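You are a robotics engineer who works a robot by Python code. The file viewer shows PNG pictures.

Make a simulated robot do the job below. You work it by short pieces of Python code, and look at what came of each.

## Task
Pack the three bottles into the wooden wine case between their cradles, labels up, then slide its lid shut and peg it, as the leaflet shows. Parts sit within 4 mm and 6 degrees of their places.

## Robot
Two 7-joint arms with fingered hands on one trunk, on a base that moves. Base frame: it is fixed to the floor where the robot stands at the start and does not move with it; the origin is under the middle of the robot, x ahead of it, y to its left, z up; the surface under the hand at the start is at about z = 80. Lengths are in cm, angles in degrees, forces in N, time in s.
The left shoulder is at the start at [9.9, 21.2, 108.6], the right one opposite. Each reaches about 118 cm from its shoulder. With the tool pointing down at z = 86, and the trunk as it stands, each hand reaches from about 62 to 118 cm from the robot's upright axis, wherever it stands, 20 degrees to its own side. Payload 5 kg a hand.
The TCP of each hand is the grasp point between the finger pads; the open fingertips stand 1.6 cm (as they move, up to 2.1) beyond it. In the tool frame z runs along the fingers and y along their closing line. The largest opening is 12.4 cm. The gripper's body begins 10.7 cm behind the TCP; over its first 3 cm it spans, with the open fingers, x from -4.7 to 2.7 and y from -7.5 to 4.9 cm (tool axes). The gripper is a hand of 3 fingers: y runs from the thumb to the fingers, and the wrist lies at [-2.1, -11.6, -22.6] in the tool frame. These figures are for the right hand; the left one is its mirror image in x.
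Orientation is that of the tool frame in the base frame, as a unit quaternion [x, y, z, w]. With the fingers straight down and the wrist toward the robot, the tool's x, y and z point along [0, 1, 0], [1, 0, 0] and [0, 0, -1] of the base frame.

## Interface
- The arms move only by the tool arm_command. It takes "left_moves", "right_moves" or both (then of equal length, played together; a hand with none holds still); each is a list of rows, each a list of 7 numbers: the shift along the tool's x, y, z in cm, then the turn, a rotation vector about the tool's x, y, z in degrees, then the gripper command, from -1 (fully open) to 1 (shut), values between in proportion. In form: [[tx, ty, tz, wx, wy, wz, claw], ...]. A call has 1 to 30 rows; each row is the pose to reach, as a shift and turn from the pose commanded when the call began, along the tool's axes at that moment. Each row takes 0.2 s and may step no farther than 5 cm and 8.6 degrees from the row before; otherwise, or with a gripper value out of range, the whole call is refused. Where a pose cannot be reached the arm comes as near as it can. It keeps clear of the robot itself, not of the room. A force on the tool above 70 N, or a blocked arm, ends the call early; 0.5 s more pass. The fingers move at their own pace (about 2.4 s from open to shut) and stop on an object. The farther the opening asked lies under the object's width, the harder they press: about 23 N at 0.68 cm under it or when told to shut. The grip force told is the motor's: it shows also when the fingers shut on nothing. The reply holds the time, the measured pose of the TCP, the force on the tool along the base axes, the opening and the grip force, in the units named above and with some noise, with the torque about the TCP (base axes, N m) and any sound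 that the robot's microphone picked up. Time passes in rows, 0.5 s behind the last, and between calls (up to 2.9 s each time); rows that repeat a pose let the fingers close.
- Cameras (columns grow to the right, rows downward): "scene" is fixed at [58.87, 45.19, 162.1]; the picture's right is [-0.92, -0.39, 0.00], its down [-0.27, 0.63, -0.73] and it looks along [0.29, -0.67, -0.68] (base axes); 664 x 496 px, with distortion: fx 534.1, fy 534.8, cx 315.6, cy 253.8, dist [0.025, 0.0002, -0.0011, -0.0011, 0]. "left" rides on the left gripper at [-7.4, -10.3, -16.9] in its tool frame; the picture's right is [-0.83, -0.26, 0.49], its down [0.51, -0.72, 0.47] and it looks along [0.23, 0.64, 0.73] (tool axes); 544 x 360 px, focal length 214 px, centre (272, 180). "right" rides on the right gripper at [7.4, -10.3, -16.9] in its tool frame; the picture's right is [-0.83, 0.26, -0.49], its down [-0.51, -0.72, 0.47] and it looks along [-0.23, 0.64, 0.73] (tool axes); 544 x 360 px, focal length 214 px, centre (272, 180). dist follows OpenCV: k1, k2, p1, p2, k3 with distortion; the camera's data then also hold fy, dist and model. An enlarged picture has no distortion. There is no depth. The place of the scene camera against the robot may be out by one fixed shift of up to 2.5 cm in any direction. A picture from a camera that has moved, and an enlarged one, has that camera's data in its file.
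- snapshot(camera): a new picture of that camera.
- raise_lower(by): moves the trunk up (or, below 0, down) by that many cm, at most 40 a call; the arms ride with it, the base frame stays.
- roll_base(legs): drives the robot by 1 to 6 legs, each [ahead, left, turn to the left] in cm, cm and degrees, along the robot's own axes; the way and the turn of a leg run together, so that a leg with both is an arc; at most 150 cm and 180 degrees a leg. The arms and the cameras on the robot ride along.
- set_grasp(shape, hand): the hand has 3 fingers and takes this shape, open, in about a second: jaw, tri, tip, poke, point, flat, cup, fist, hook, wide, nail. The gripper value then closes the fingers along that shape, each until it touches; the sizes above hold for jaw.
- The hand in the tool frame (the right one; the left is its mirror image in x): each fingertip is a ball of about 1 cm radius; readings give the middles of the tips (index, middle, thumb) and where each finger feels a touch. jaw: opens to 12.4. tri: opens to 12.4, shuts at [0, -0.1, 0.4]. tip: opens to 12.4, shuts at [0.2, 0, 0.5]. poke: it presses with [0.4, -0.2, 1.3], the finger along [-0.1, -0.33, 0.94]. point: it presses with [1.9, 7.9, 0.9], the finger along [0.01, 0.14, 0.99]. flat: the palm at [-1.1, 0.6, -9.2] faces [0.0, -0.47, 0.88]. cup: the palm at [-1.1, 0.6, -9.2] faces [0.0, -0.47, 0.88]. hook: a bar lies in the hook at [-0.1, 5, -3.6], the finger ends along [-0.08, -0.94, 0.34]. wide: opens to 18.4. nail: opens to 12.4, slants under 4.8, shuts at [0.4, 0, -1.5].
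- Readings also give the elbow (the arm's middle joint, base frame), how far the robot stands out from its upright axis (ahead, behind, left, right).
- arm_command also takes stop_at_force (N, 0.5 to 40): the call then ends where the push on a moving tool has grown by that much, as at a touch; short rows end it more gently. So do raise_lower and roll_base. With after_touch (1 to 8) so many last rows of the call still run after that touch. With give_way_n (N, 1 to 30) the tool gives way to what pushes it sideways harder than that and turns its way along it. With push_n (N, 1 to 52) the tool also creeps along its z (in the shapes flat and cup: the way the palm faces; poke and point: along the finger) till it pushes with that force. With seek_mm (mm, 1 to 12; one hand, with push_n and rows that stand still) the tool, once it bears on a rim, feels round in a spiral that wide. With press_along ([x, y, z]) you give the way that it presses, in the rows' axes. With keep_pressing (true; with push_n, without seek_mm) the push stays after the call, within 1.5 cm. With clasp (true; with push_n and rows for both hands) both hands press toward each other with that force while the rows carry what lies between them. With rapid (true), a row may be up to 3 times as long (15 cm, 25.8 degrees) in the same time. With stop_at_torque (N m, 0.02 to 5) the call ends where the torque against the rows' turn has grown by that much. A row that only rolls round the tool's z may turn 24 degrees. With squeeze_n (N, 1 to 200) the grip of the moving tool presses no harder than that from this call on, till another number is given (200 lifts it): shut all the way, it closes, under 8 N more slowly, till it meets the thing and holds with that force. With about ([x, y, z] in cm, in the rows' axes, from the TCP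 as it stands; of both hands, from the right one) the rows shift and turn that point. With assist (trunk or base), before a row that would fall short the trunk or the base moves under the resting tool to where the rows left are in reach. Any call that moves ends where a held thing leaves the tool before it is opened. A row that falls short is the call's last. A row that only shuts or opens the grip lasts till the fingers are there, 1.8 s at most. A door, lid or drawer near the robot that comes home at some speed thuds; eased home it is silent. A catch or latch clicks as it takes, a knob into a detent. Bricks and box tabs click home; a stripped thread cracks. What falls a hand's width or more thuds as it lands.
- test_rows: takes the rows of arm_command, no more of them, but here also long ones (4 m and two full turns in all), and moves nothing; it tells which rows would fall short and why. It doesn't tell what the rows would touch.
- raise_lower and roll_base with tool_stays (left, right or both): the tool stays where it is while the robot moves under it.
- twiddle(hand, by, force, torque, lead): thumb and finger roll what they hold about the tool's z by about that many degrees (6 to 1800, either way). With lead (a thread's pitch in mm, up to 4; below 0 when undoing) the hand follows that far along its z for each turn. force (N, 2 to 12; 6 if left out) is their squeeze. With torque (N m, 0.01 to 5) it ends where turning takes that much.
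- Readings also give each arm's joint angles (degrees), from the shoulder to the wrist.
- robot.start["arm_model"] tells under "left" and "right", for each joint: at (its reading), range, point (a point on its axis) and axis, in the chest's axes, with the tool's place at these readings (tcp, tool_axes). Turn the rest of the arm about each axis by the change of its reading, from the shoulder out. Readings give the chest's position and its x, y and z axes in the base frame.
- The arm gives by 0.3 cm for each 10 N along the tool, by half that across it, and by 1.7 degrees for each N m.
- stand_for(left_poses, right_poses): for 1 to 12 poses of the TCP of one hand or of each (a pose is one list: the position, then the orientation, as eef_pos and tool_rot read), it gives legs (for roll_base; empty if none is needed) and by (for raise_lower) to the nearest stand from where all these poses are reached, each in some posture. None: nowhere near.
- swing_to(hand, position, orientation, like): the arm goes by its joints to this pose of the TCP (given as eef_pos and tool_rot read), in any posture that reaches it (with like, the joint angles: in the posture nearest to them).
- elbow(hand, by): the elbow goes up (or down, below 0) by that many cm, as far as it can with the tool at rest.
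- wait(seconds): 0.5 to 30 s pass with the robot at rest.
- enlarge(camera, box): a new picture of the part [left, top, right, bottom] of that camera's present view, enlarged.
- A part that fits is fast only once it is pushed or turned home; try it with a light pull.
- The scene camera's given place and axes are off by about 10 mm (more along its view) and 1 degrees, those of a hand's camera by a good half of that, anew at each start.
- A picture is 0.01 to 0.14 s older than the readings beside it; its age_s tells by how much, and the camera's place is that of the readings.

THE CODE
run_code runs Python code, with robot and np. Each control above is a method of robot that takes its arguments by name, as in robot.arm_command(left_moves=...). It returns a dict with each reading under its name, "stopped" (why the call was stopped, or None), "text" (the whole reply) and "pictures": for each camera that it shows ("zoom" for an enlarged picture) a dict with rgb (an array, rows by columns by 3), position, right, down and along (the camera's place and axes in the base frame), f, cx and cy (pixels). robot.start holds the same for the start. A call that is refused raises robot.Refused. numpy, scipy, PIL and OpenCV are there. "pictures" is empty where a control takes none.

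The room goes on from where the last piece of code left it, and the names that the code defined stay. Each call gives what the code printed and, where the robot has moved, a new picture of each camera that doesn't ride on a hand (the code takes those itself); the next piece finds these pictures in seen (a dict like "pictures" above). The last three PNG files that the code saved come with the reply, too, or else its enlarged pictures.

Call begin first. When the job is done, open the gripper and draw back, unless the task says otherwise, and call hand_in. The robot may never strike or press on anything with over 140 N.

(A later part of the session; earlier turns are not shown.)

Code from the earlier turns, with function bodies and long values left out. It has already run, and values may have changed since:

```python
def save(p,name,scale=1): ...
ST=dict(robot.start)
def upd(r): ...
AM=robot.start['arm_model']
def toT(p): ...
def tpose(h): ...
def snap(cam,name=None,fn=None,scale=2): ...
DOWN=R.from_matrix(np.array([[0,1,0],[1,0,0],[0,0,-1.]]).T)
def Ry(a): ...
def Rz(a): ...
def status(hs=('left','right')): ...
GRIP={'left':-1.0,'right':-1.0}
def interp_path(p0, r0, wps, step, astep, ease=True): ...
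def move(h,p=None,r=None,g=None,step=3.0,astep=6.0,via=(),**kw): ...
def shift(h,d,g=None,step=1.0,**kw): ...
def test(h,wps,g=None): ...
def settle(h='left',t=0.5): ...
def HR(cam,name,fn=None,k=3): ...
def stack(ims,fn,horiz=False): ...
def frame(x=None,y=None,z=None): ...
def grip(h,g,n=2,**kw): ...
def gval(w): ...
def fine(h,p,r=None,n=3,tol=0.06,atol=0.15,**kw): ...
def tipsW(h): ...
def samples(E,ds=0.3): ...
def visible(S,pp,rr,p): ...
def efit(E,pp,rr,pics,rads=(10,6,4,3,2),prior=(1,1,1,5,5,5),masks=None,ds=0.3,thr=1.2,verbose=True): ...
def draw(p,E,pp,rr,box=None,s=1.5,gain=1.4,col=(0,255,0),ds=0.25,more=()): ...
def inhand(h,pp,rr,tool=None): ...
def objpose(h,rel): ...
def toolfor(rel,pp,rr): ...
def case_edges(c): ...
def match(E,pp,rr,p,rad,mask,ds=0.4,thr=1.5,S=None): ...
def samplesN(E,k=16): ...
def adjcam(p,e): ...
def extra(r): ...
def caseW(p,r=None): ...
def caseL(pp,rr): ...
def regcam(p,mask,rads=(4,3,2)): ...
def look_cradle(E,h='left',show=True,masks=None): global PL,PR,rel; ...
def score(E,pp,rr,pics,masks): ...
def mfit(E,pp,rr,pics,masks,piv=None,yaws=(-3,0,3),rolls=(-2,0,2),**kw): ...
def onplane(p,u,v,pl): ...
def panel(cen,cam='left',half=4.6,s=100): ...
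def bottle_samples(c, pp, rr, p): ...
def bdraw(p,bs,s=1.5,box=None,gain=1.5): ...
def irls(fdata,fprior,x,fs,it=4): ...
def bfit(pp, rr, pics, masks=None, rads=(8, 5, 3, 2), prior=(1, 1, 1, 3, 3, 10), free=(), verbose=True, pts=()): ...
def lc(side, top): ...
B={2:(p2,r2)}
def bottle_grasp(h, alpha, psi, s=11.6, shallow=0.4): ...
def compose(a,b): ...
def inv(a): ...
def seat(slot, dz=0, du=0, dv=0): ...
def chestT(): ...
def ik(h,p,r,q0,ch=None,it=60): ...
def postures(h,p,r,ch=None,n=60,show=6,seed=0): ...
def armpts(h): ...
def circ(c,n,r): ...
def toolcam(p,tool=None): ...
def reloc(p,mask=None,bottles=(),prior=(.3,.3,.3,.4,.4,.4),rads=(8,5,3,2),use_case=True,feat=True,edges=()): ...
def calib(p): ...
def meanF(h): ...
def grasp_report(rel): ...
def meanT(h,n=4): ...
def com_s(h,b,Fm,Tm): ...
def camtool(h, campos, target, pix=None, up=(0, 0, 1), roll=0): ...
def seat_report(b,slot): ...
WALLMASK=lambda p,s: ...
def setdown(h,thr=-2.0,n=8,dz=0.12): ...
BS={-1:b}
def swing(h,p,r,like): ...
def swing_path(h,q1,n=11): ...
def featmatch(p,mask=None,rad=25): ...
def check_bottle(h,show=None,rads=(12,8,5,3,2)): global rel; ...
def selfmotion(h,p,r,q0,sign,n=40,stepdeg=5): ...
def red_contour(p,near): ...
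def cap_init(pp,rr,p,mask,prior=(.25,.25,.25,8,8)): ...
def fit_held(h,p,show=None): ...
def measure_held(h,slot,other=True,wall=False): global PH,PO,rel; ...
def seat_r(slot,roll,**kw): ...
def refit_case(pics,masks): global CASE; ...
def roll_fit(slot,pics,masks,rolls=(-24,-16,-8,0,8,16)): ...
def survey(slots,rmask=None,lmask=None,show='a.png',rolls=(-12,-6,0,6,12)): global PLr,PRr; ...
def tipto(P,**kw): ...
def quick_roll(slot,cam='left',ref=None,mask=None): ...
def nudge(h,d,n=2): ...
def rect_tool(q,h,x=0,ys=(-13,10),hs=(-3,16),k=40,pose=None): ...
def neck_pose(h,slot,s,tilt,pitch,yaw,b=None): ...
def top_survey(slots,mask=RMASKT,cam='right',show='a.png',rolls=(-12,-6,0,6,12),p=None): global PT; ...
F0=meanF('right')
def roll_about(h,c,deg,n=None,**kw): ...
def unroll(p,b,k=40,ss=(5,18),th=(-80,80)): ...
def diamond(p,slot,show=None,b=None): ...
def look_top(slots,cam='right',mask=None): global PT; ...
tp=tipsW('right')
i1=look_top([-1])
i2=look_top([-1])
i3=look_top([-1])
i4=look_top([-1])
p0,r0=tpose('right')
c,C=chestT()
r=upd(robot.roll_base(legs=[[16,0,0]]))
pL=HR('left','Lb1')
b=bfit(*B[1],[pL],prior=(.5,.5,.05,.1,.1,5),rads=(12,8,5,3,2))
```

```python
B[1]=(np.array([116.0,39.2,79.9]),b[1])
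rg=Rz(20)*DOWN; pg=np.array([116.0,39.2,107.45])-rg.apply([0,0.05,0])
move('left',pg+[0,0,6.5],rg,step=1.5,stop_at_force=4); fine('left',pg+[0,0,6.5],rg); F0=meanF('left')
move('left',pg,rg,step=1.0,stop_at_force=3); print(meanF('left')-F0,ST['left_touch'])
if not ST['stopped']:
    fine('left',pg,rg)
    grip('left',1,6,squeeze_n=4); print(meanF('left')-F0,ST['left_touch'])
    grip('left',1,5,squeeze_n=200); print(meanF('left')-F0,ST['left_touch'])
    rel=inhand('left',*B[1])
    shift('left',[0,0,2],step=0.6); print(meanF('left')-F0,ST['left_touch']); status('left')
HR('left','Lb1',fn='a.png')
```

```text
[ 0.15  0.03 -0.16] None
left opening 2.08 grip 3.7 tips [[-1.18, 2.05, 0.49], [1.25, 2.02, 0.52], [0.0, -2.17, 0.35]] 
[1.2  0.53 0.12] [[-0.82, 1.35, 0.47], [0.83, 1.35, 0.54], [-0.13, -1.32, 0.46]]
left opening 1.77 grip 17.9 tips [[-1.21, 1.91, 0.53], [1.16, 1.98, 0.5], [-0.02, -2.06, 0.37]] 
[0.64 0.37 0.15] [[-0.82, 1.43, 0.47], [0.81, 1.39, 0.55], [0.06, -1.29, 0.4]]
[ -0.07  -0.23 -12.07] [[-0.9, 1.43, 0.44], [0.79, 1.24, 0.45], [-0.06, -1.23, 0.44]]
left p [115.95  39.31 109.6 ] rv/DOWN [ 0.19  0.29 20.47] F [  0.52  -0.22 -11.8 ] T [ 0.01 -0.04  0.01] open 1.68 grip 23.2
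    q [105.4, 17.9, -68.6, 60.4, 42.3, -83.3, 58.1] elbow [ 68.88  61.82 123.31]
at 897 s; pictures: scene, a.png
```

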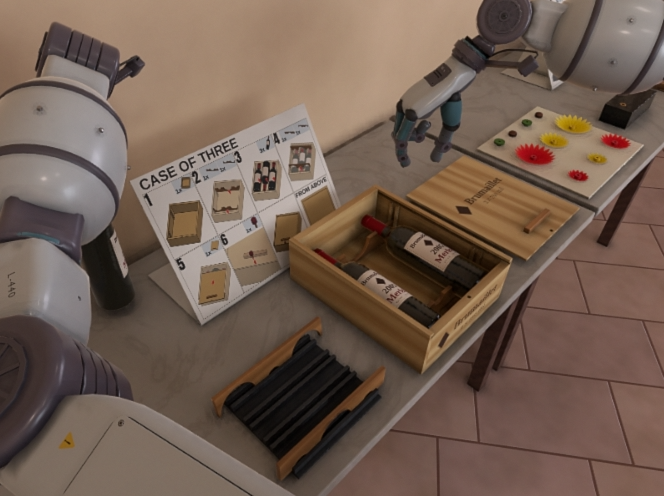

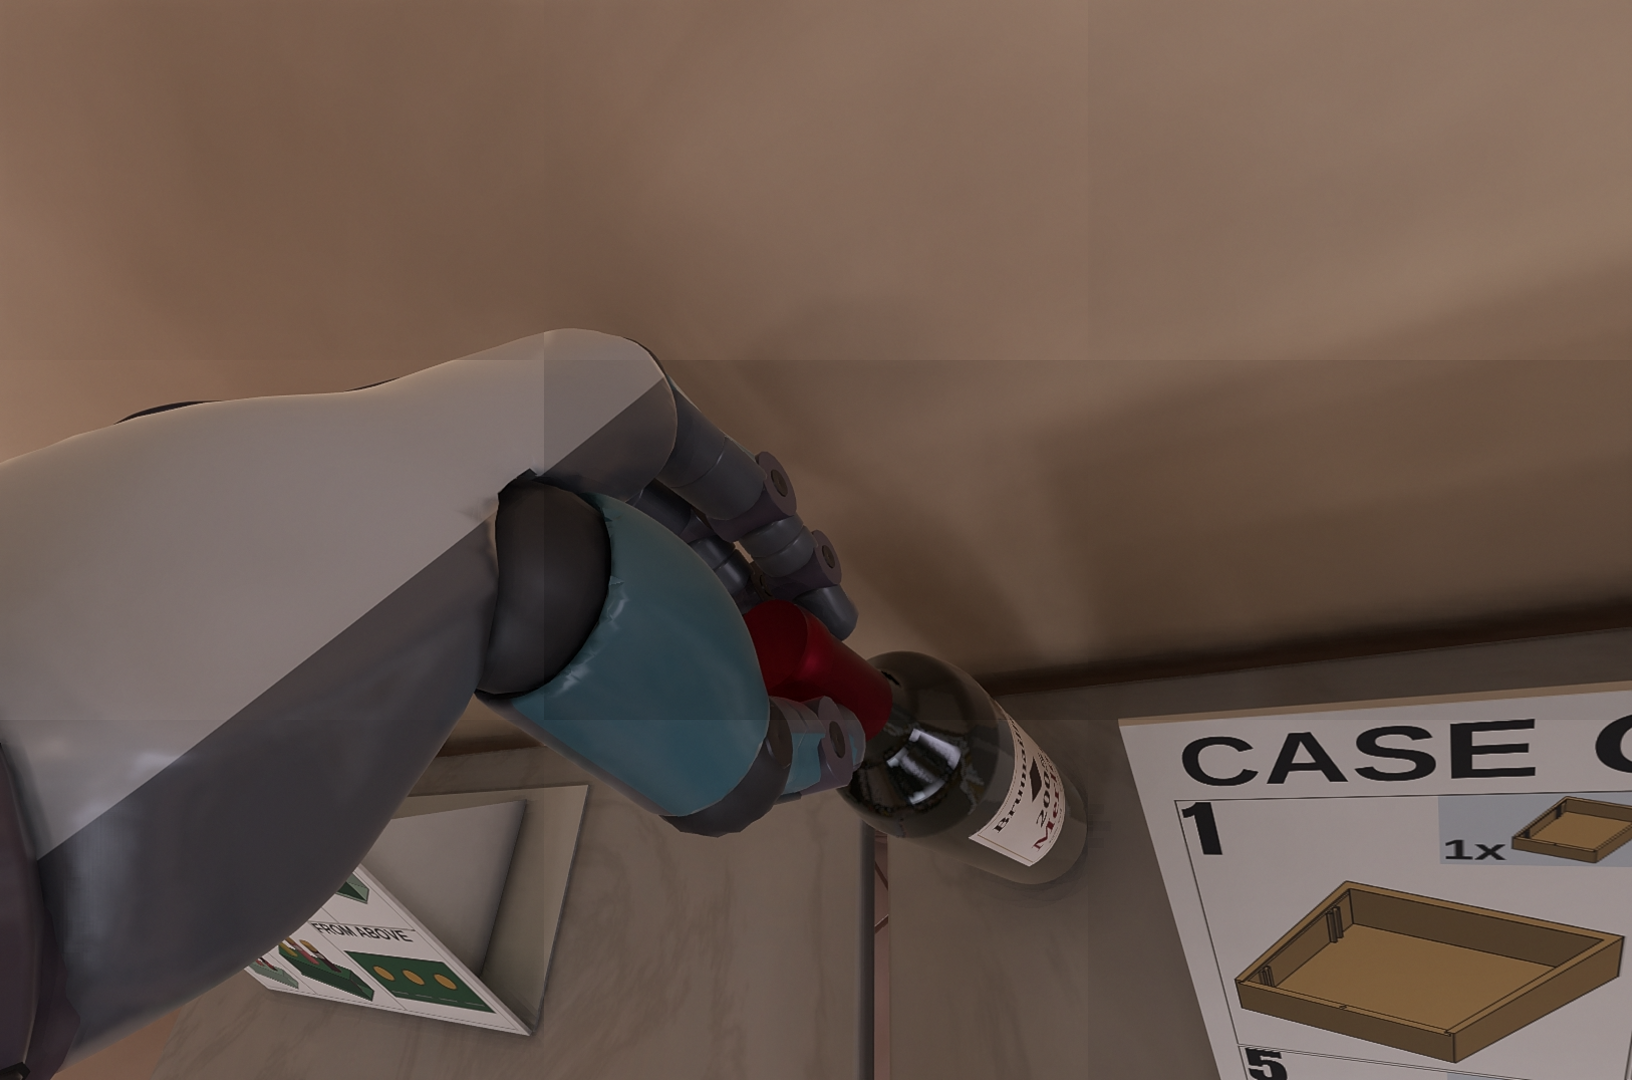

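```python
p0,r0=tpose('left')
move('left',[94,39.5,p0[2]],r0,step=1.5); print(meanF('left')-F0,ST['left_touch'])
c,C=chestT()
for dU in (-16,-24):
  for az in (-20,-35):
    bb=(np.array([94,39.5,79.9]),Rz(az+180)); gp,gr=compose(bb,bottle_grasp('left',0,10,11.5,-0.1))
    print('dU',dU,'az',az,gp,gr.apply([0,0,1]),'wrist',gp+gr.apply([2.1,-11.6,-22.6])); postures('left',gp,gr,ch=(c+[dU,0,0],C),show=3,n=30)
# laid pose
def lean(th,ue=12.1,dz=0):
    t=np.radians(th); return caseW([ue+3.67*np.sin(t),0,0.65+3.67*np.cos(t)+dz],frame(x=[np.sin(t),0,np.cos(t)],z=[-np.cos(t),0,np.sin(t)]))
gp,gr=compose(lean(24),bottle_grasp('left',0,10,11.5,-0.1)); print(gp,gr.apply([0,0,1]),gr.apply([0,1,0]),'wrist',gp+gr.apply([2.1,-11.6,-22.6]))
for dU,dV in ((-16,-33),(-16,-20),(-16,0),(-10,-33)):
    print(dU,dV); postures('left',gp,gr,ch=(c+[dU,dV,0],C),show=3,n=30)
```

```text
[  0.12   0.15 -12.29] [[-0.98, 1.44, 0.46], [0.93, 1.2, 0.56], [-0.17, -1.32, 0.48]]
dU -16 az -20 [93.72 39.6  91.64] [ 0.93 -0.34 -0.17] wrist [68.5  36.44 93.5 ]
  margin 30 [ 47.   7. -26.  85. 131.  48. -33.] elbow [29. 55. 86.]
  margin 27 [ 46.   4. -22.  85. -51. -46. 144.] elbow [28. 53. 86.]
  margin 18 [ 43.  -5. -11.  85. 126.  38. -45.] elbow [26. 46. 85.]
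dU -16 az -35 [93.76 39.67 91.64] [ 0.81 -0.56 -0.17] wrist [68.58 43.14 93.5 ]
  margin 34 [ 46.  11. -22.  87. -31. -33. 132.] elbow [28. 58. 86.]
  margin 33 [ 45.  10. -20.  87. -30. -32. 129.] elbow [27. 57. 86.]
  margin 23 [ 43.   0.  -9.  87. -24. -27. 110.] elbow [26. 50. 85.]
dU -24 az -20 [93.72 39.6  91.64] [ 0.93 -0.34 -0.17] wrist [68.5  36.44 93.5 ]
  margin 27 [ 56.   4. -25.  70. 128.  43. -28.] elbow [27. 52. 90.]
  margin 23 [ 55.   0. -19.  70. -54. -40. 148.] elbow [26. 50. 90.]
  margin 16 [ 53.  -7.  -7.  70. 120.  32. -40.] elbow [25. 44. 89.]
dU -24 az -35 [93.76 39.67 91.64] [ 0.81 -0.56 -0.17] wrist [68.58 43.14 93.5 ]
  margin 27 [ 54.   4. -16.  72. -31. -25. 126.] elbow [26. 53. 89.]
  margin 27 [ 53.   4. -16.  72. -31. -24. 126.] elbow [26. 53. 89.]
  margin 19 [ 52.  -4.  -4.  72. -23. -20. 105.] elbow [25. 47. 89.]
[82.73 -3.74 88.94] [-0.24 -0.   -0.97] [ 0. -1.  0.] wrist [ 90.23   7.9  110.35]
-16 -33
  margin 40 [101.  18. -91.  50. 124. -72. -62.] elbow [ 52.  29. 119.]
  margin 39 [ 96.  17. -79.  50. -67.  76. 120.] elbow [ 51.  28. 116.]
  margin 29 [ 87.  14. -55.  50.  92. -86. -57.] elbow [ 50.  26. 110.]
-16 -20
  margin 28 [101.   5. -89.  41. 122. -71. -59.] elbow [ 53.  31. 118.]
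  margin 28 [ 99.   5. -85.  41. -63.  72. 122.] elbow [ 53.  31. 117.]
  margin 25 [ 90.   2. -59.  41.  91. -82. -56.] elbow [ 51.  29. 112.]
-16 0
  none
-10 -33
  margin 45 [ 97.  25. -84.  67. 114. -70. -52.] elbow [ 56.  35. 116.]
  margin 43 [ 95.  25. -81.  67. -68.  71. 129.] elbow [ 55.  35. 115.]
  margin 30 [ 82.  20. -55.  67.  91. -85. -49.] elbow [ 53.  31. 106.]
at 902 s; pictures: scene
```

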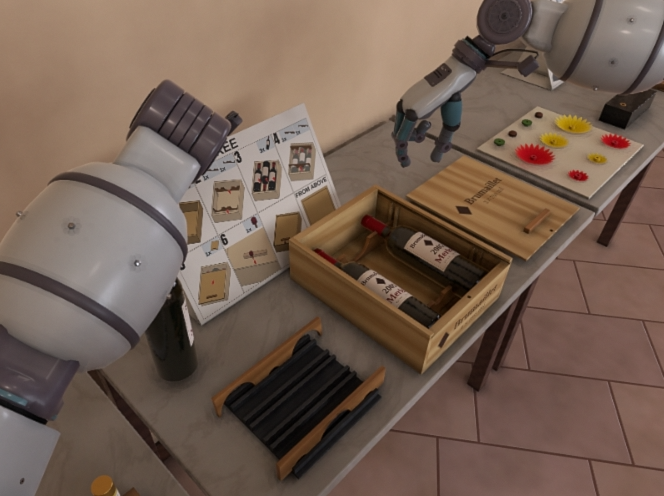

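```python
p0,r0=tpose('left'); r1=Rz(-97)*DOWN
test('left',[(p0,Rz(-40)*DOWN),(p0,r1)])
move('left',p0,r1,astep=4,via=[(p0,Rz(-40)*DOWN)]); settle(t=1); status('left')
p=HR('left','Lb1'); LMASKT=[(0,460),(560,320),(680,360),(870,620),(850,660),(780,610),(740,620),(780,700),(880,710),(880,790),(720,850),(480,700),(380,870),(100,1080),(0,1080)]
b=bfit(*objpose('left',rel),[p],masks=[[LMASKT]],prior=(.5,.5,.5,2,2,5),rads=(12,8,5,3,2)); bdraw(p,[b],1.0).save('a.png')
```

```text
every row is in reach
left fingertips at the last pose, as now bent (base frame): [[99.9, 1.1, 108.8], [102.2, 0.0, 108.8], [102.8, 4.0, 108.9]]
left p [ 94.03  39.54 109.27] rv/DOWN [  0.15   0.21 -97.36] F [ -0.56  -0.22 -12.1 ] T [-0.01 -0.01  0.  ] open 1.73 grip 23.3
    q [97.2, 34.0, -59.4, 79.5, 103.1, -87.2, -53.7] elbow [ 62.69  74.4  118.99]
bottle base [94.   39.59 81.7 ] axis*57 [-0.3 -0.3 57.3] label*57 [-48.4  30.7  -0.1] az 147.6 [131] med 0.26
at 912 s; pictures: scene, a.png
```

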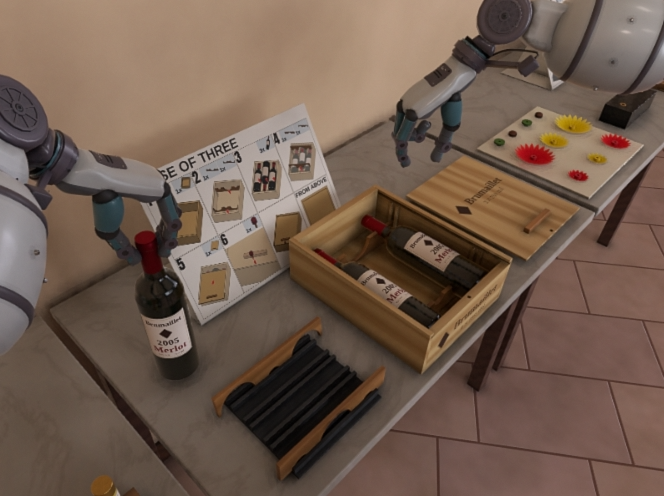

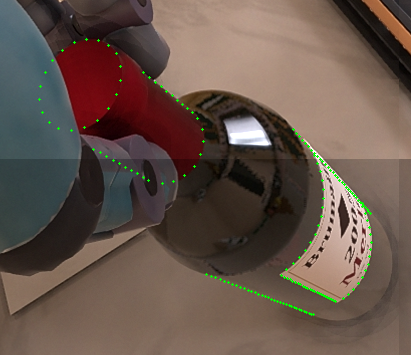

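```python
rel=inhand('left',*b)
shift('left',[0,0,-1.4],step=0.5,stop_at_force=4)
shift('left',[0,0,-0.7],step=0.15,stop_at_force=5)
setdown('left',thr=-1.5)
B[1]=objpose('left',rel); print(B[1][0])
grip('left',1,3,squeeze_n=4); grip('left',gval(6),5); print(meanF('left'))
shift('left',[0,0,8],step=1.5,stop_at_force=3); settle()
p=HR('left','Lb1'); b=bfit(np.r_[B[1][0][:2],79.9],B[1][1],[p],masks=[[LMASKT]],prior=(.5,.5,.05,.1,.1,5),rads=(12,8,5,3,2)); bdraw(p,[b],1.0).save('a.png'); B[1]=b
```

```text
>> stopped in row 7 (left hand): the force on the tool changed by as much as was asked; the commanded pose now lies on the row's line, as far along as the tool got
STOPPED: stopped in row 7 (left hand): the force on the tool changed by as much as was asked; the commanded pose now lies on the row's line, as far along as the tool got
  F [ 0.02  0.47 -9.92] z 107.65 T [ 0.03 -0.01 -0.01]
  F [-0.03  0.38 -7.87] z 107.62 T [0.05 0.03 0.03]
  F [ 0.72  0.75 -5.6 ] z 107.68 T [-0.   -0.02  0.05]
  F [ 0.62  0.88 -2.35] z 107.66 T [ 0.03  0.01 -0.02]
  F [0.67 1.17 0.13] z 107.55 T [0.02 0.01 0.  ]
[93.9  39.49 79.98]
left opening 2.04 grip 4.8 tips [[-1.18, 1.9, 0.59], [1.32, 1.79, 0.47], [0.05, -2.27, 0.43]] 
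left opening 5.74 grip 0.1 tips [[-1.26, 4.01, 0.47], [1.19, 3.92, 0.5], [-0.03, -4.13, 0.45]] 
[-0.02  0.3   0.11]
bottle base [94.  39.5 79.9] axis*57 [-0.2 -0.  57.3] label*57 [-48.1  31.2  -0.2] az 147.1 [158] med 0.30
at 931 s; pictures: scene, a.png
```

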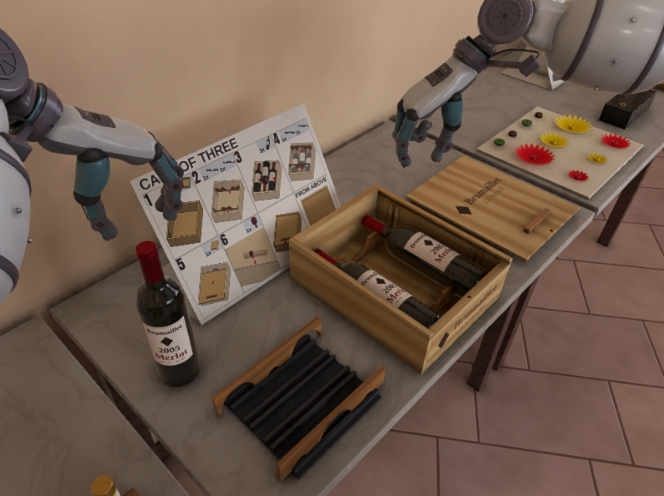

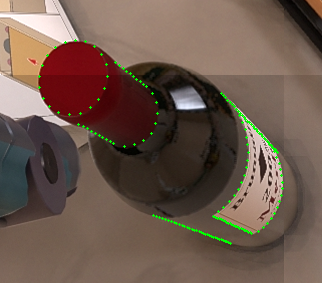

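```python
shift('left',[0,0,3],step=2)
r=upd(robot.roll_base(legs=[[-10,0,0]])); extra(r)
r=upd(robot.roll_base(legs=[[-12,0,0]])); extra(r); print(toT(ST['chest position']))
upd(robot.set_grasp(shape='jaw',hand='left')); GRIP['left']=-1
status()
gp,gr=compose(B[1],bottle_grasp('left',0,10,11.5,-0.15)); print(gp,gr.apply([0,0,1]))
def simpath(h,wps,q0=None,ch=None,every=4):
    p0,r0=tpose(h); q=np.array(ST[h+'_joint angles']) if q0 is None else q0
    path=interp_path(p0,r0,wps,3,6,ease=False)
    for i,(p,r) in enumerate(path):
        q,e,pts=ik(h,p,r,q,ch)
        if i%every==0 or i==len(path)-1 or e>0.1: print(p.round(0),q.round(0),'e %.1f'%e,'elbow',pts[3].round(0),'wrist',pts[5].round(0))
    return q
wps=[([74,40,118],Rz(-30)*DOWN),([80,41,113],gr),(gp+[0,0,14],gr),(gp,gr)]
simpath('left',wps); test('left',wps)
```

```text
[ -1.69  29.5  129.3 ]
left p [ 71.93  39.52 118.14] rv/DOWN [  0.47  -0.   -97.22] F [-0.35  0.61  0.9 ] T [ 0.   -0.01  0.03] open 11.57 grip 0.2
    q [102.7, 32.5, -56.8, 77.8, 104.8, -92.4, -50.5] elbow [ 41.89  73.91 123.06]
right p [ 59.85  -9.93 108.05] rv/DOWN [-0.06  0.33 59.9 ] F [-0.54 -0.54 -0.2 ] T [-0.04 -0.01  0.02] open 4.01 grip 0.0
    q [98.2, 75.5, -70.1, 102.7, 108.9, -66.0, -36.8] elbow [ 14.97 -37.21 125.65]
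[93.74 39.63 91.64] [ 0.83 -0.54 -0.17]
[ 72.  40. 118.] [103.  34. -57.  79. 103. -90. -45.] e 0.0 elbow [ 41.  74. 123.] wrist [ 74.  51. 141.]
[ 73.  40. 118.] [102.  38. -58.  87.  94. -80. -22.] e 0.0 elbow [ 39.  77. 123.] wrist [ 71.  51. 141.]
[ 73.  40. 118.] [103.  40. -61.  94.  81. -76.   4.] e 0.0 elbow [ 38.  79. 124.] wrist [ 67.  50. 141.]
[ 74.  40. 118.] [103.  42. -62.  99.  70. -74.  28.] e 0.0 elbow [ 37.  80. 124.] wrist [ 64.  49. 139.]
[ 76.  40. 117.] [ 94.  47. -58. 105.  59. -63.  51.] e 0.0 elbow [ 34.  83. 119.] wrist [ 61.  52. 134.]
[ 77.  40. 116.] [ 84.  48. -53. 111.  41. -55.  78.] e 0.0 elbow [ 31.  84. 114.] wrist [ 58.  53. 128.]
[ 78.  41. 115.] [ 71.  44. -45. 114.  18. -56. 105.] e 0.0 elbow [ 29.  82. 107.] wrist [ 56.  51. 122.]
[ 79.  41. 114.] [ 61.  34. -37. 114.  -4. -61. 125.] e 0.0 elbow [27. 76. 98.] wrist [ 55.  46. 117.]
[ 85.  41. 111.] [ 59.  26. -36. 105. -16. -58. 136.] e 0.0 elbow [28. 69. 95.] wrist [ 59.  43. 112.]
[ 94.  40. 106.] [ 64.  20. -37.  86. -20. -47. 139.] e 0.0 elbow [32. 65. 96.] wrist [ 68.  42. 107.]
[94. 40. 94.] [ 58.  17. -36.  78. -33. -38. 148.] e 0.0 elbow [29. 62. 92.] wrist [68. 42. 96.]
[94. 40. 92.] [ 57.  15. -35.  75. -37. -35. 151.] e 0.0 elbow [29. 61. 91.] wrist [68. 42. 93.]
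every row is in reach
left fingertips at the last pose, as now bent (base frame): [[107.8, 5.9, 92.4], [107.7, 6.2, 90.0], [95.9, -2.1, 91.5]]
at 937 s; pictures: scene
```

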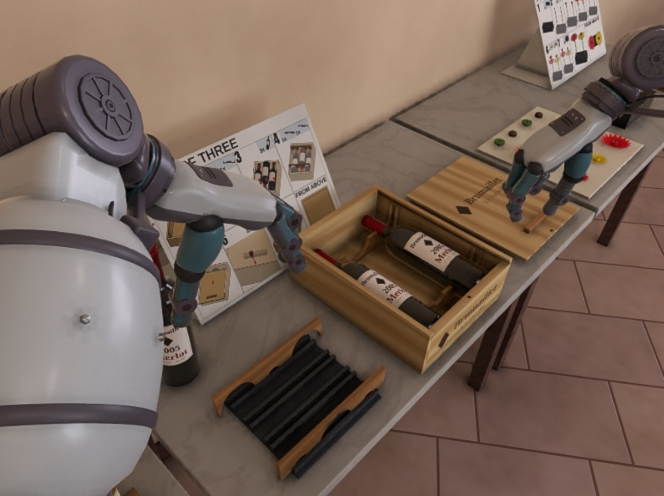

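```python
move('left',[80,41,113],gr,via=[([74,40,118],Rz(-30)*DOWN)]); status('left')
move('left',gp+[-9,1,10],gr,step=2,stop_at_force=6); settle(); status('left'); armpts('left')
p=HR('left','Lb1'); b=bfit(*B[1],[p],prior=(.3,.3,.05,.1,.1,3),rads=(8,5,3,2)); bdraw(p,[b],1.0).save('a.png'); save(p,'b.png',0.6)
```

```text
left p [ 79.77  40.96 112.9 ] rv/DOWN [-72.88 -39.6   46.73] F [0.52 0.31 0.1 ] T [ 0.   -0.01 -0.02] open 11.51 grip 0.0
    q [55.8, 26.9, -33.1, 113.3, -14.5, -63.0, 132.4] elbow [26.46 70.52 93.53]
left p [ 84.88  40.6  101.69] rv/DOWN [-72.81 -40.09  47.2 ] F [-0.39  0.17  0.4 ] T [-0.04 -0.04  0.02] open 11.51 grip 0.0
    q [52.5, 23.2, -34.7, 99.4, -24.3, -50.4, 140.0] elbow [24.63 67.28 91.07]
left elbow [25. 68. 91.] wrist [ 59.6  42.9 103.4] bulge [46.3 53.4 97.3] j6 axis [-0.07 -0.56 -0.82]
bottle base [94.12 39.63 80.02] axis*57 [-0.2 -0.  57.3] label*57 [-48.1  31.2  -0.2] az 147.1 [60] med 0.27
at 959 s; pictures: scene, a.png, b.png
```

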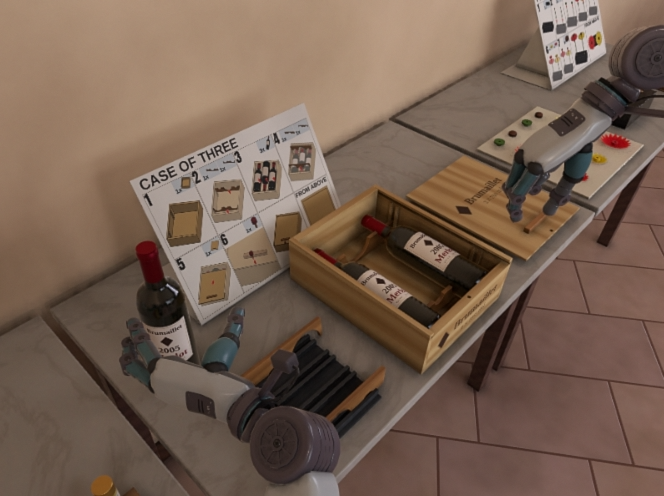

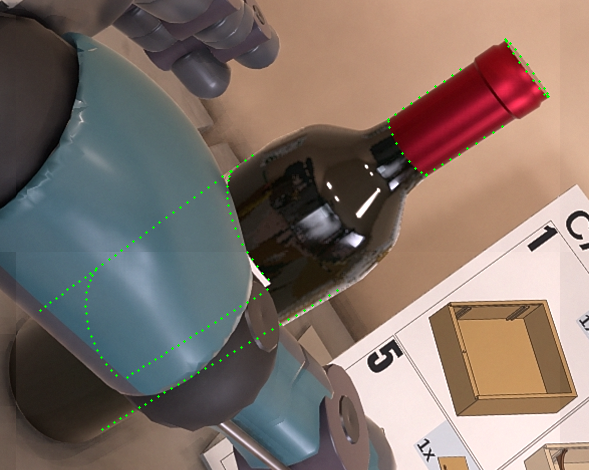

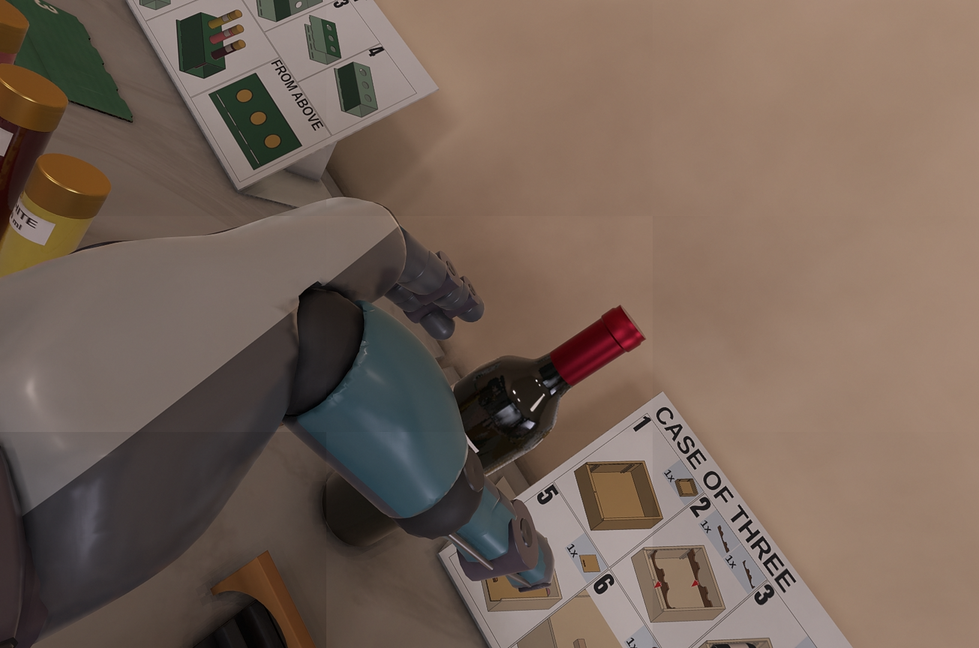

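```python
ps=snap('scene','Sx')
def ray(p,u,v):
    d=np.array(p['along'])+np.array(p['right'])*(u-p['cx'])/p['f']+np.array(p['down'])*(v-p['cy'])/p['f']; return np.array(p['position']),d/np.linalg.norm(d)
def tri2(*obs):
    A=np.zeros((3,3)); b_=np.zeros(3); rs=[ray(*o) for o in obs]
    for o,d in rs: M=np.eye(3)-np.outer(d,d); A+=M; b_+=M@o
    X=np.linalg.solve(A,b_); print('  point',X,'miss',[round(float(np.linalg.norm(np.cross(X-o,d))),2) for o,d in rs]); return X
tri2((p,75/.6,174/.6),(ps,103,483))
B[1]=(np.array([94.05,39.55,79.9]),B[1][1]); gp,gr=compose(B[1],bottle_grasp('left',0,10,11.5,-0.15))
move('left',gp+[0,0,10],gr,step=1.5,stop_at_force=4)
if not ST['stopped']:
    move('left',gp+[0,0,3],gr,step=1.5,stop_at_force=4); armpts('left'); status('left')
```

```text
  point [77.76 61.6  93.7 ] miss [0.71, 0.71]
left elbow [29. 62. 92.] wrist [68.5 42.2 96.3] bulge [53.  50.7 93.3] j6 axis [-0.08 -0.46 -0.89]
left p [93.94 39.57 94.52] rv/DOWN [-72.87 -39.99  46.92] F [-0.11  0.28 -0.4 ] T [ 0.01  0.02 -0.01] open 11.51 grip 0.0
    q [57.5, 16.0, -34.5, 77.7, -32.9, -37.3, 147.3] elbow [29.22 61.74 91.85]
at 970 s; pictures: scene
```

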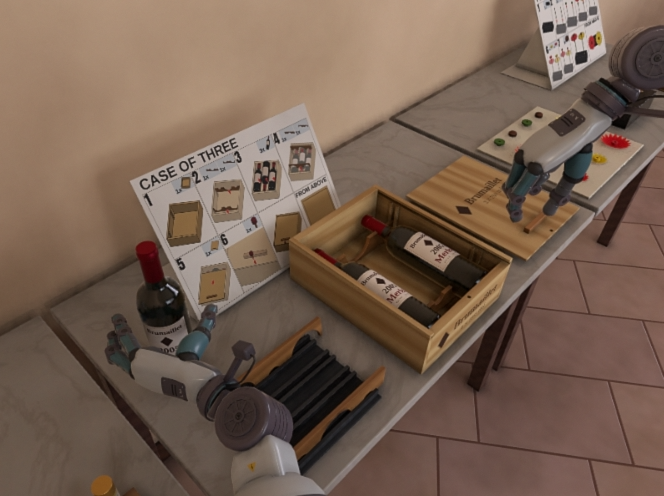

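```python
move('left',gp,gr,step=1.0,stop_at_force=4); fine('left',gp,gr); F0=meanF('left'); print(F0)
grip('left',gval(8.6),4)
grip('left',1,7,squeeze_n=4); print(meanF('left')-F0,ST['left_touch'])
grip('left',1,7,squeeze_n=200); print(meanF('left')-F0,ST['left_touch'])
rel=inhand('left',*B[1]); grasp_report(rel)
shift('left',[0,0,1.5],step=0.5); print(meanF('left')-F0,ST['left_touch']); status('left')
b=check_bottle('left','a.png')
```

```text
[0.33 0.26 0.19]
left opening 8.6 grip 0.1 tips [[-0.87, 5.31, 0.5], [1.59, 5.32, 0.46], [0.0, -5.4, 0.42]] 
left opening 6.91 grip 4.0 tips [[-0.91, 4.32, 0.52], [1.52, 4.43, 0.47], [0.0, -4.52, 0.4]] 
[0.34 0.88 0.36] [[-0.85, 3.52, 0.43], [1.5, 3.68, 0.55], [-0.02, -3.59, 0.55]]
left opening 6.56 grip 23.7 tips [[-0.84, 4.2, 0.57], [1.59, 4.26, 0.4], [-0.02, -4.42, 0.35]] 
[0.78 0.81 0.67] [[-0.87, 3.62, 0.41], [1.6, 3.59, 0.63], [0.02, -3.55, 0.56]]
  in hand: s=11.6 point [0.04 0.09 0.23] axis*57 [-56.42   0.22  -9.99] label angle 0.1
[ -0.37   0.12 -12.42] [[-0.75, 3.51, 0.39], [1.64, 3.63, 0.58], [0.09, -3.67, 0.46]]
left p [93.67 39.8  92.97] rv/DOWN [-72.78 -39.87  47.01] F [ -0.41  -0.05 -11.4 ] T [ 0.05 -0.   -0.01] open 6.4 grip 23.4
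    q [56.5, 15.5, -33.8, 76.9, -34.7, -36.2, 148.1] elbow [28.49 61.22 91.39]
bottle base [93.75 39.45 81.27] axis*57 [-0.4  0.2 57.3] label*57 [-46.1  34.1  -0.5] az 143.5 [87] med 0.33 
  in hand: s=11.6 point [ 0.07 -0.25  0.17] axis*57 [-56.36   0.25 -10.33] label angle -3.6
at 987 s; pictures: scene, a.png
```

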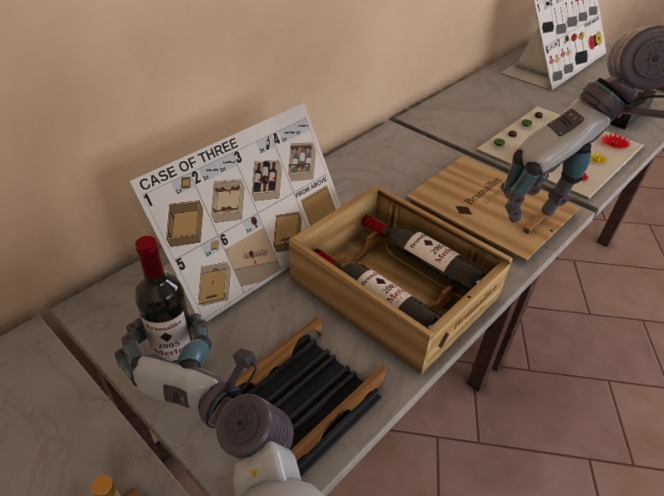

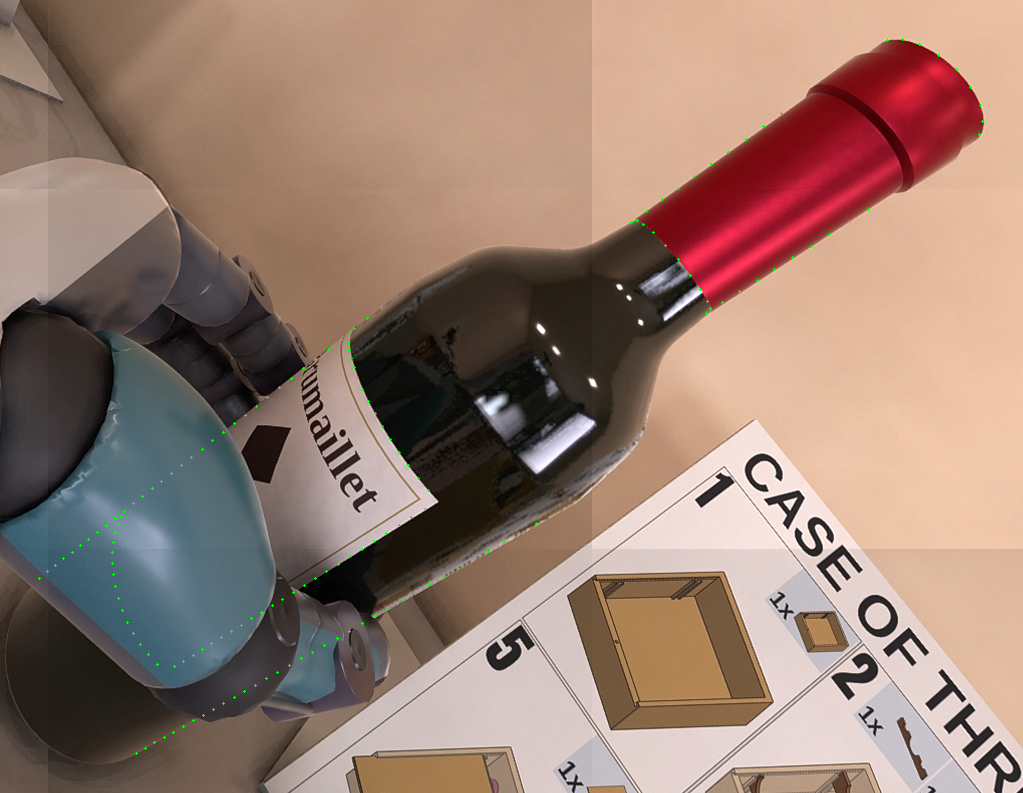

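```python
p0,r0=tpose('left')
move('left',[80,38,109],r0,via=[(p0+[0,0,8],r0)],step=2); print(meanF('left'),ST['left_touch'])
r=upd(robot.roll_base(legs=[[0,-33,0]])); extra(r); print(toT(ST['chest position']),ST['robot x, y, heading'])
r=upd(robot.roll_base(legs=[[9,0,0]])); extra(r); print(toT(ST['chest position']),ST['robot x, y, heading'])
status(); b=check_bottle('left')
lp,lr=toolfor(rel,*lean(24,dz=12)); print(lp)
wps=[([84,4,108],Rz(-30)*DOWN),(lp,lr),(lp-[0,0,12],lr)]
simpath('left',wps); test('left',wps)
```

```text
[  0.18   0.02 -12.33] [[-0.72, 3.49, 0.42], [1.6, 3.66, 0.63], [0.11, -3.7, 0.47]]
[ -1.76  -3.38 129.43] [-6.88, -1.07, -21.8]
[  7.27  -3.37 129.37] [1.55, -4.06, -21.7]
left p [ 89.02   5.23 109.13] rv/DOWN [-72.77 -40.07  47.1 ] F [  0.17   0.39 -11.8 ] T [ 0.07 -0.02  0.02] open 6.43 grip 22.7
    q [53.5, 23.6, -34.8, 110.8, -20.3, -61.3, 134.4] elbow [34.39 35.22 91.58]
right p [ 68.92 -42.78 108.04] rv/DOWN [-0.16  0.4  59.9 ] F [-0.04  0.09  0.  ] T [-0.03 -0.01  0.01] open 4.01 grip 0.0
    q [98.2, 75.5, -70.1, 102.7, 108.9, -66.0, -36.8] elbow [ 24.44 -70.1  126.16]
bottle base [89.26  4.72 97.43] axis*57 [-1.1  1.  57.3] label*57 [-46.5  33.5  -1.5] az 144.2 [86] med 0.30 
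  in hand: s=11.6 point [ 0.07 -0.25  0.18] axis*57 [-56.18   0.58 -11.27] label angle -3.1
[ 82.73  -3.96 100.82]
[ 89.   5. 109.] [ 55.  27. -36. 111. -16. -60. 130.] e 0.0 elbow [35. 37. 93.] wrist [ 64.   9. 111.]
[ 88.   5. 109.] [ 64.  38. -44. 112.   5. -55. 112.] e 0.0 elbow [ 37.  45. 101.] wrist [ 65.  14. 115.]
[ 87.   5. 109.] [ 77.  45. -54. 110.  27. -52.  89.] e 0.0 elbow [ 39.  49. 109.] wrist [ 67.  16. 120.]
[ 86.   4. 108.] [ 89.  46. -63. 106.  48. -54.  62.] e 0.0 elbow [ 42.  50. 116.] wrist [ 70.  16. 125.]
[ 85.   4. 108.] [ 98.  42. -70. 100.  62. -63.  38.] e 0.0 elbow [ 46.  47. 120.] wrist [ 74.  14. 129.]
[ 84.   3. 107.] [100.  38. -72.  94.  75. -65.  14.] e 0.0 elbow [ 48.  45. 121.] wrist [ 77.  12. 129.]
[ 83.  -0. 104.] [ 98.  33. -69.  83.  93. -67. -15.] e 0.0 elbow [ 50.  41. 119.] wrist [ 82.  12. 126.]
[ 83.  -3. 101.] [ 96.  25. -67.  70. 105. -77. -42.] e 0.0 elbow [ 52.  35. 117.] wrist [ 88.  10. 123.]
[83. -4. 92.] [ 91.  22. -68.  62. 105. -77. -53.] e 0.0 elbow [ 52.  32. 113.] wrist [ 90.   9. 113.]
[83. -4. 89.] [ 89.  21. -69.  60. 105. -76. -55.] e 0.0 elbow [ 52.  32. 112.] wrist [ 90.   9. 110.]
every row is in reach
left fingertips at the last pose, as now bent (base frame): [[73.3, -37.8, 88.7], [75.3, -38.7, 88.2], [77.1, -30.0, 88.1]]
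at 997 s; pictures: scene, 1497_zoom.png, 1498_zoom.png, 1499_zoom.png
```

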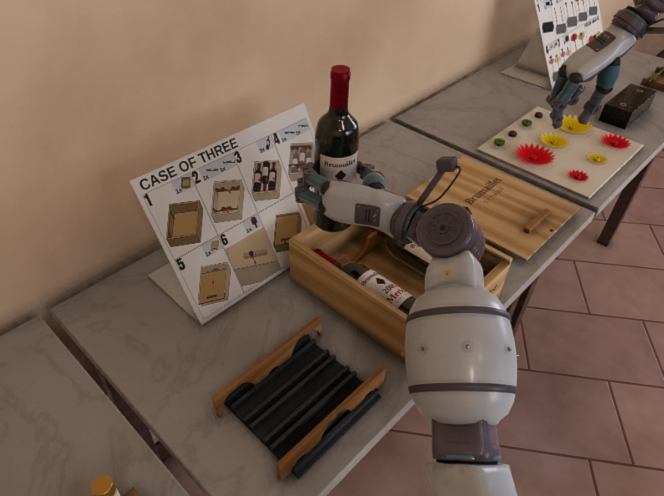

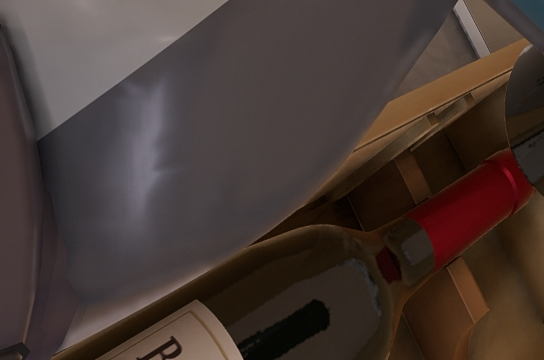

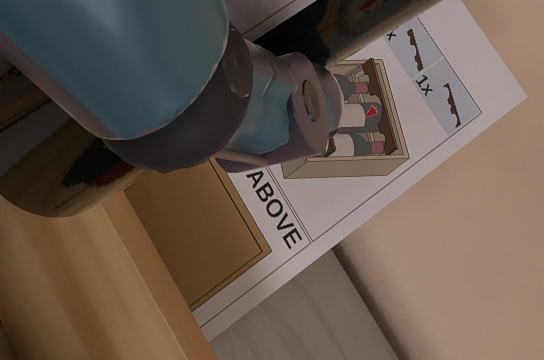

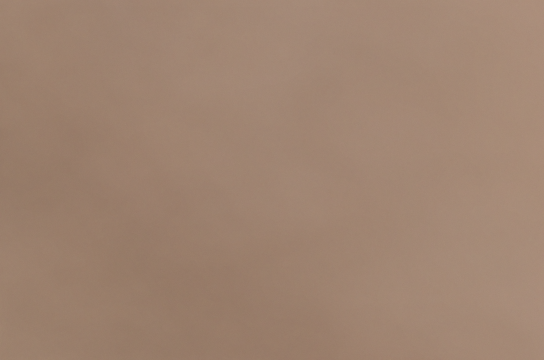

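```python
def lean(th,ue=None,dz=0,du=0):
    t=np.radians(th); ue=14.85*np.cos(t)-4.74*np.sin(t) if ue is None else ue; ue+=du
    ze=1.36-(ue-10.785)*np.tan(t)
    return caseW([ue+3.67*np.sin(t),0,ze+3.67*np.cos(t)+dz],frame(x=[np.sin(t),0,np.cos(t)],z=[-np.cos(t),0,np.sin(t)]))
lp,lr=toolfor(rel,*lean(27,11.6,dz=12)); print(lp)
move('left',lp,lr,via=[([84,4,109],Rz(-30)*DOWN)],step=2.5,astep=5); print(meanF('left'),ST['left_touch']); status('left'); armpts('left')
b=check_bottle('left','a.png')
bb=lean(27,11.9); nk=bb[0]+bb[1].apply([0,0,27.3]); print('neck',nk)
rn=Ry(-5)*Rz(90)*DOWN
wps=[([66,-20,108],Rz(75)*DOWN),(nk+[-2,0,10],rn),(nk,rn),(caseW([-12.45,0,6]),rn)]
simpath('right',wps)
```

```text
[ 82.68  -3.96 101.58]
[  0.25   0.07 -12.01] [[-0.74, 3.48, 0.4], [1.62, 3.47, 0.57], [0.01, -3.74, 0.44]]
left p [ 82.69  -3.96 101.5 ] rv/DOWN [-14.96   9.71 -88.59] F [ -0.06  -0.13 -12.3 ] T [-0.04  0.   -0.01] open 6.21 grip 22.5
    q [95.5, 21.6, -64.3, 63.5, 107.0, -84.1, -46.3] elbow [ 53.05  32.48 116.57]
left elbow [ 53.  32. 116.] wrist [ 90.5   8.8 121.9] bulge [ 76.2  19.3 119.1] j6 axis [-0.53 -0.55  0.64]
bottle base [92.88 -3.66 95.43] axis*57 [-49.9  -0.2  28.1] label*57 [28.1  1.5 49.9] az 3.0 [47] med 0.40 
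  in hand: s=11.6 point [ 0.18 -0.27  0.32] axis*57 [-55.68   0.75 -13.51] label angle -1.9
neck [69.   -3.76 96.37]
[ 69. -40. 108.] [ 98.  74. -70. 105. 108. -66. -35.] e 0.0 elbow [ 25. -70. 126.] wrist [ 65. -51. 131.]
[ 67. -29. 108.] [100.  67. -71. 111. 104. -65. -29.] e 0.0 elbow [ 31. -67. 125.] wrist [ 65. -40. 131.]
[ 66. -17. 108.] [101.  57. -73. 114. 101. -64. -24.] e 0.0 elbow [ 38. -63. 124.] wrist [ 65. -29. 130.]
[ 67.  -6. 107.] [102.  45. -75. 111.  96. -64. -26.] e 0.0 elbow [ 45. -56. 122.] wrist [ 67. -18. 129.]
[68. -4. 99.] [ 97.  41. -78. 107.  92. -60. -31.] e 0.0 elbow [ 46. -54. 119.] wrist [ 69. -15. 122.]
[68. -4. 89.] [ 90.  41. -82. 105.  87. -53. -34.] e 0.0 elbow [ 45. -53. 114.] wrist [ 68. -15. 111.]
[67. -4. 86.] [ 88.  40. -83. 104.  85. -52. -34.] e 0.0 elbow [ 45. -53. 113.] wrist [ 67. -15. 109.]
at 1006 s; pictures: scene, a.png
```

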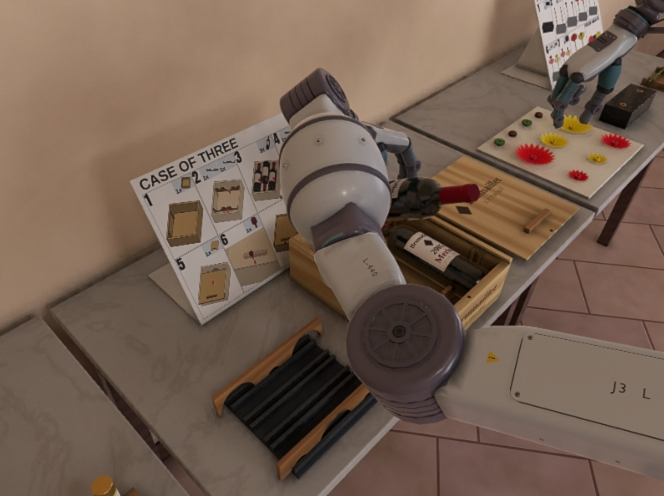

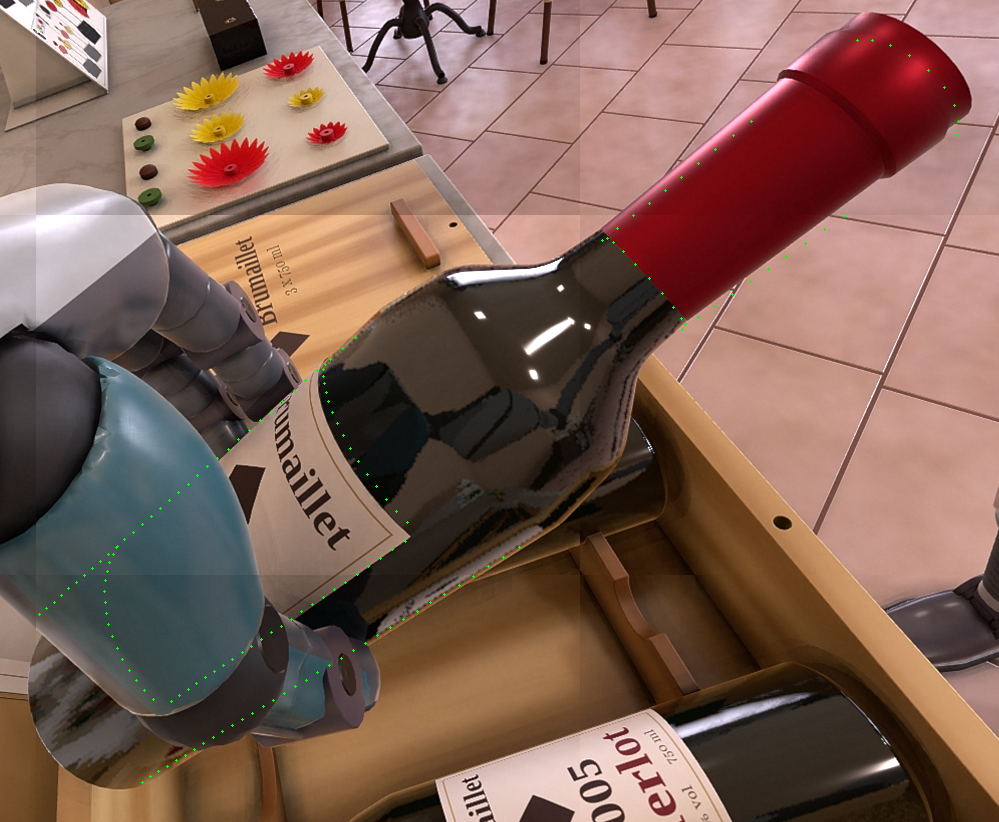

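```python
move('right',[79,-23,99],Ry(-15)*Rz(20)*DOWN); settle(); status('right'); armpts('right')
b=measure_held('left',0)
save(PO,'b.png',0.7)
```

```text
right p [ 78.95 -22.93  99.17] rv/DOWN [ -2.54 -15.03  19.69] F [-0.57  0.63 -1.  ] T [0. 0. 0.] open 4.01 grip 0.1
    q [89.4, 58.1, -74.2, 115.7, 38.5, -54.4, 46.4] elbow [ 35.26 -63.31 118.06]
right elbow [ 35. -63. 118.] wrist [ 63.2 -28.9 118.4] bulge [ 53.1 -43.7 118. ] j6 axis [ 0.64 -0.45  0.62]
left reloc n 0 [254, 28] med 0.58 true tool - reading [ 0.04 -0.    0.05] [-0.16 -0.02  0.06]
  slot 0 du 0.16 | body dv 0.02 dz 12.16 | neck dv 0.17 dz 23.68 | roll (label toward +V) 0.7
right reloc n 122 [462] med 0.33 true tool - reading [-0.01 -0.15  0.07] [ 0.02 -0.01  0.23]
bottle base [92.17 -3.83 94.46] axis*57 [-47.4   0.6  32.2] label*57 [32.2  0.8 47.4] az 1.4 [82, 75] med 0.61 
  slot 0 du 0.12 | body dv -0.07 dz 12.05 | neck dv 0.18 dz 23.68 | roll (label toward +V) 0.8
  in hand: s=11.6 point [ 0.07 -0.26  0.48] axis*57 [-54.4    0.59 -17.98] label angle -2.3
at 1010 s; pictures: scene, b.png
```

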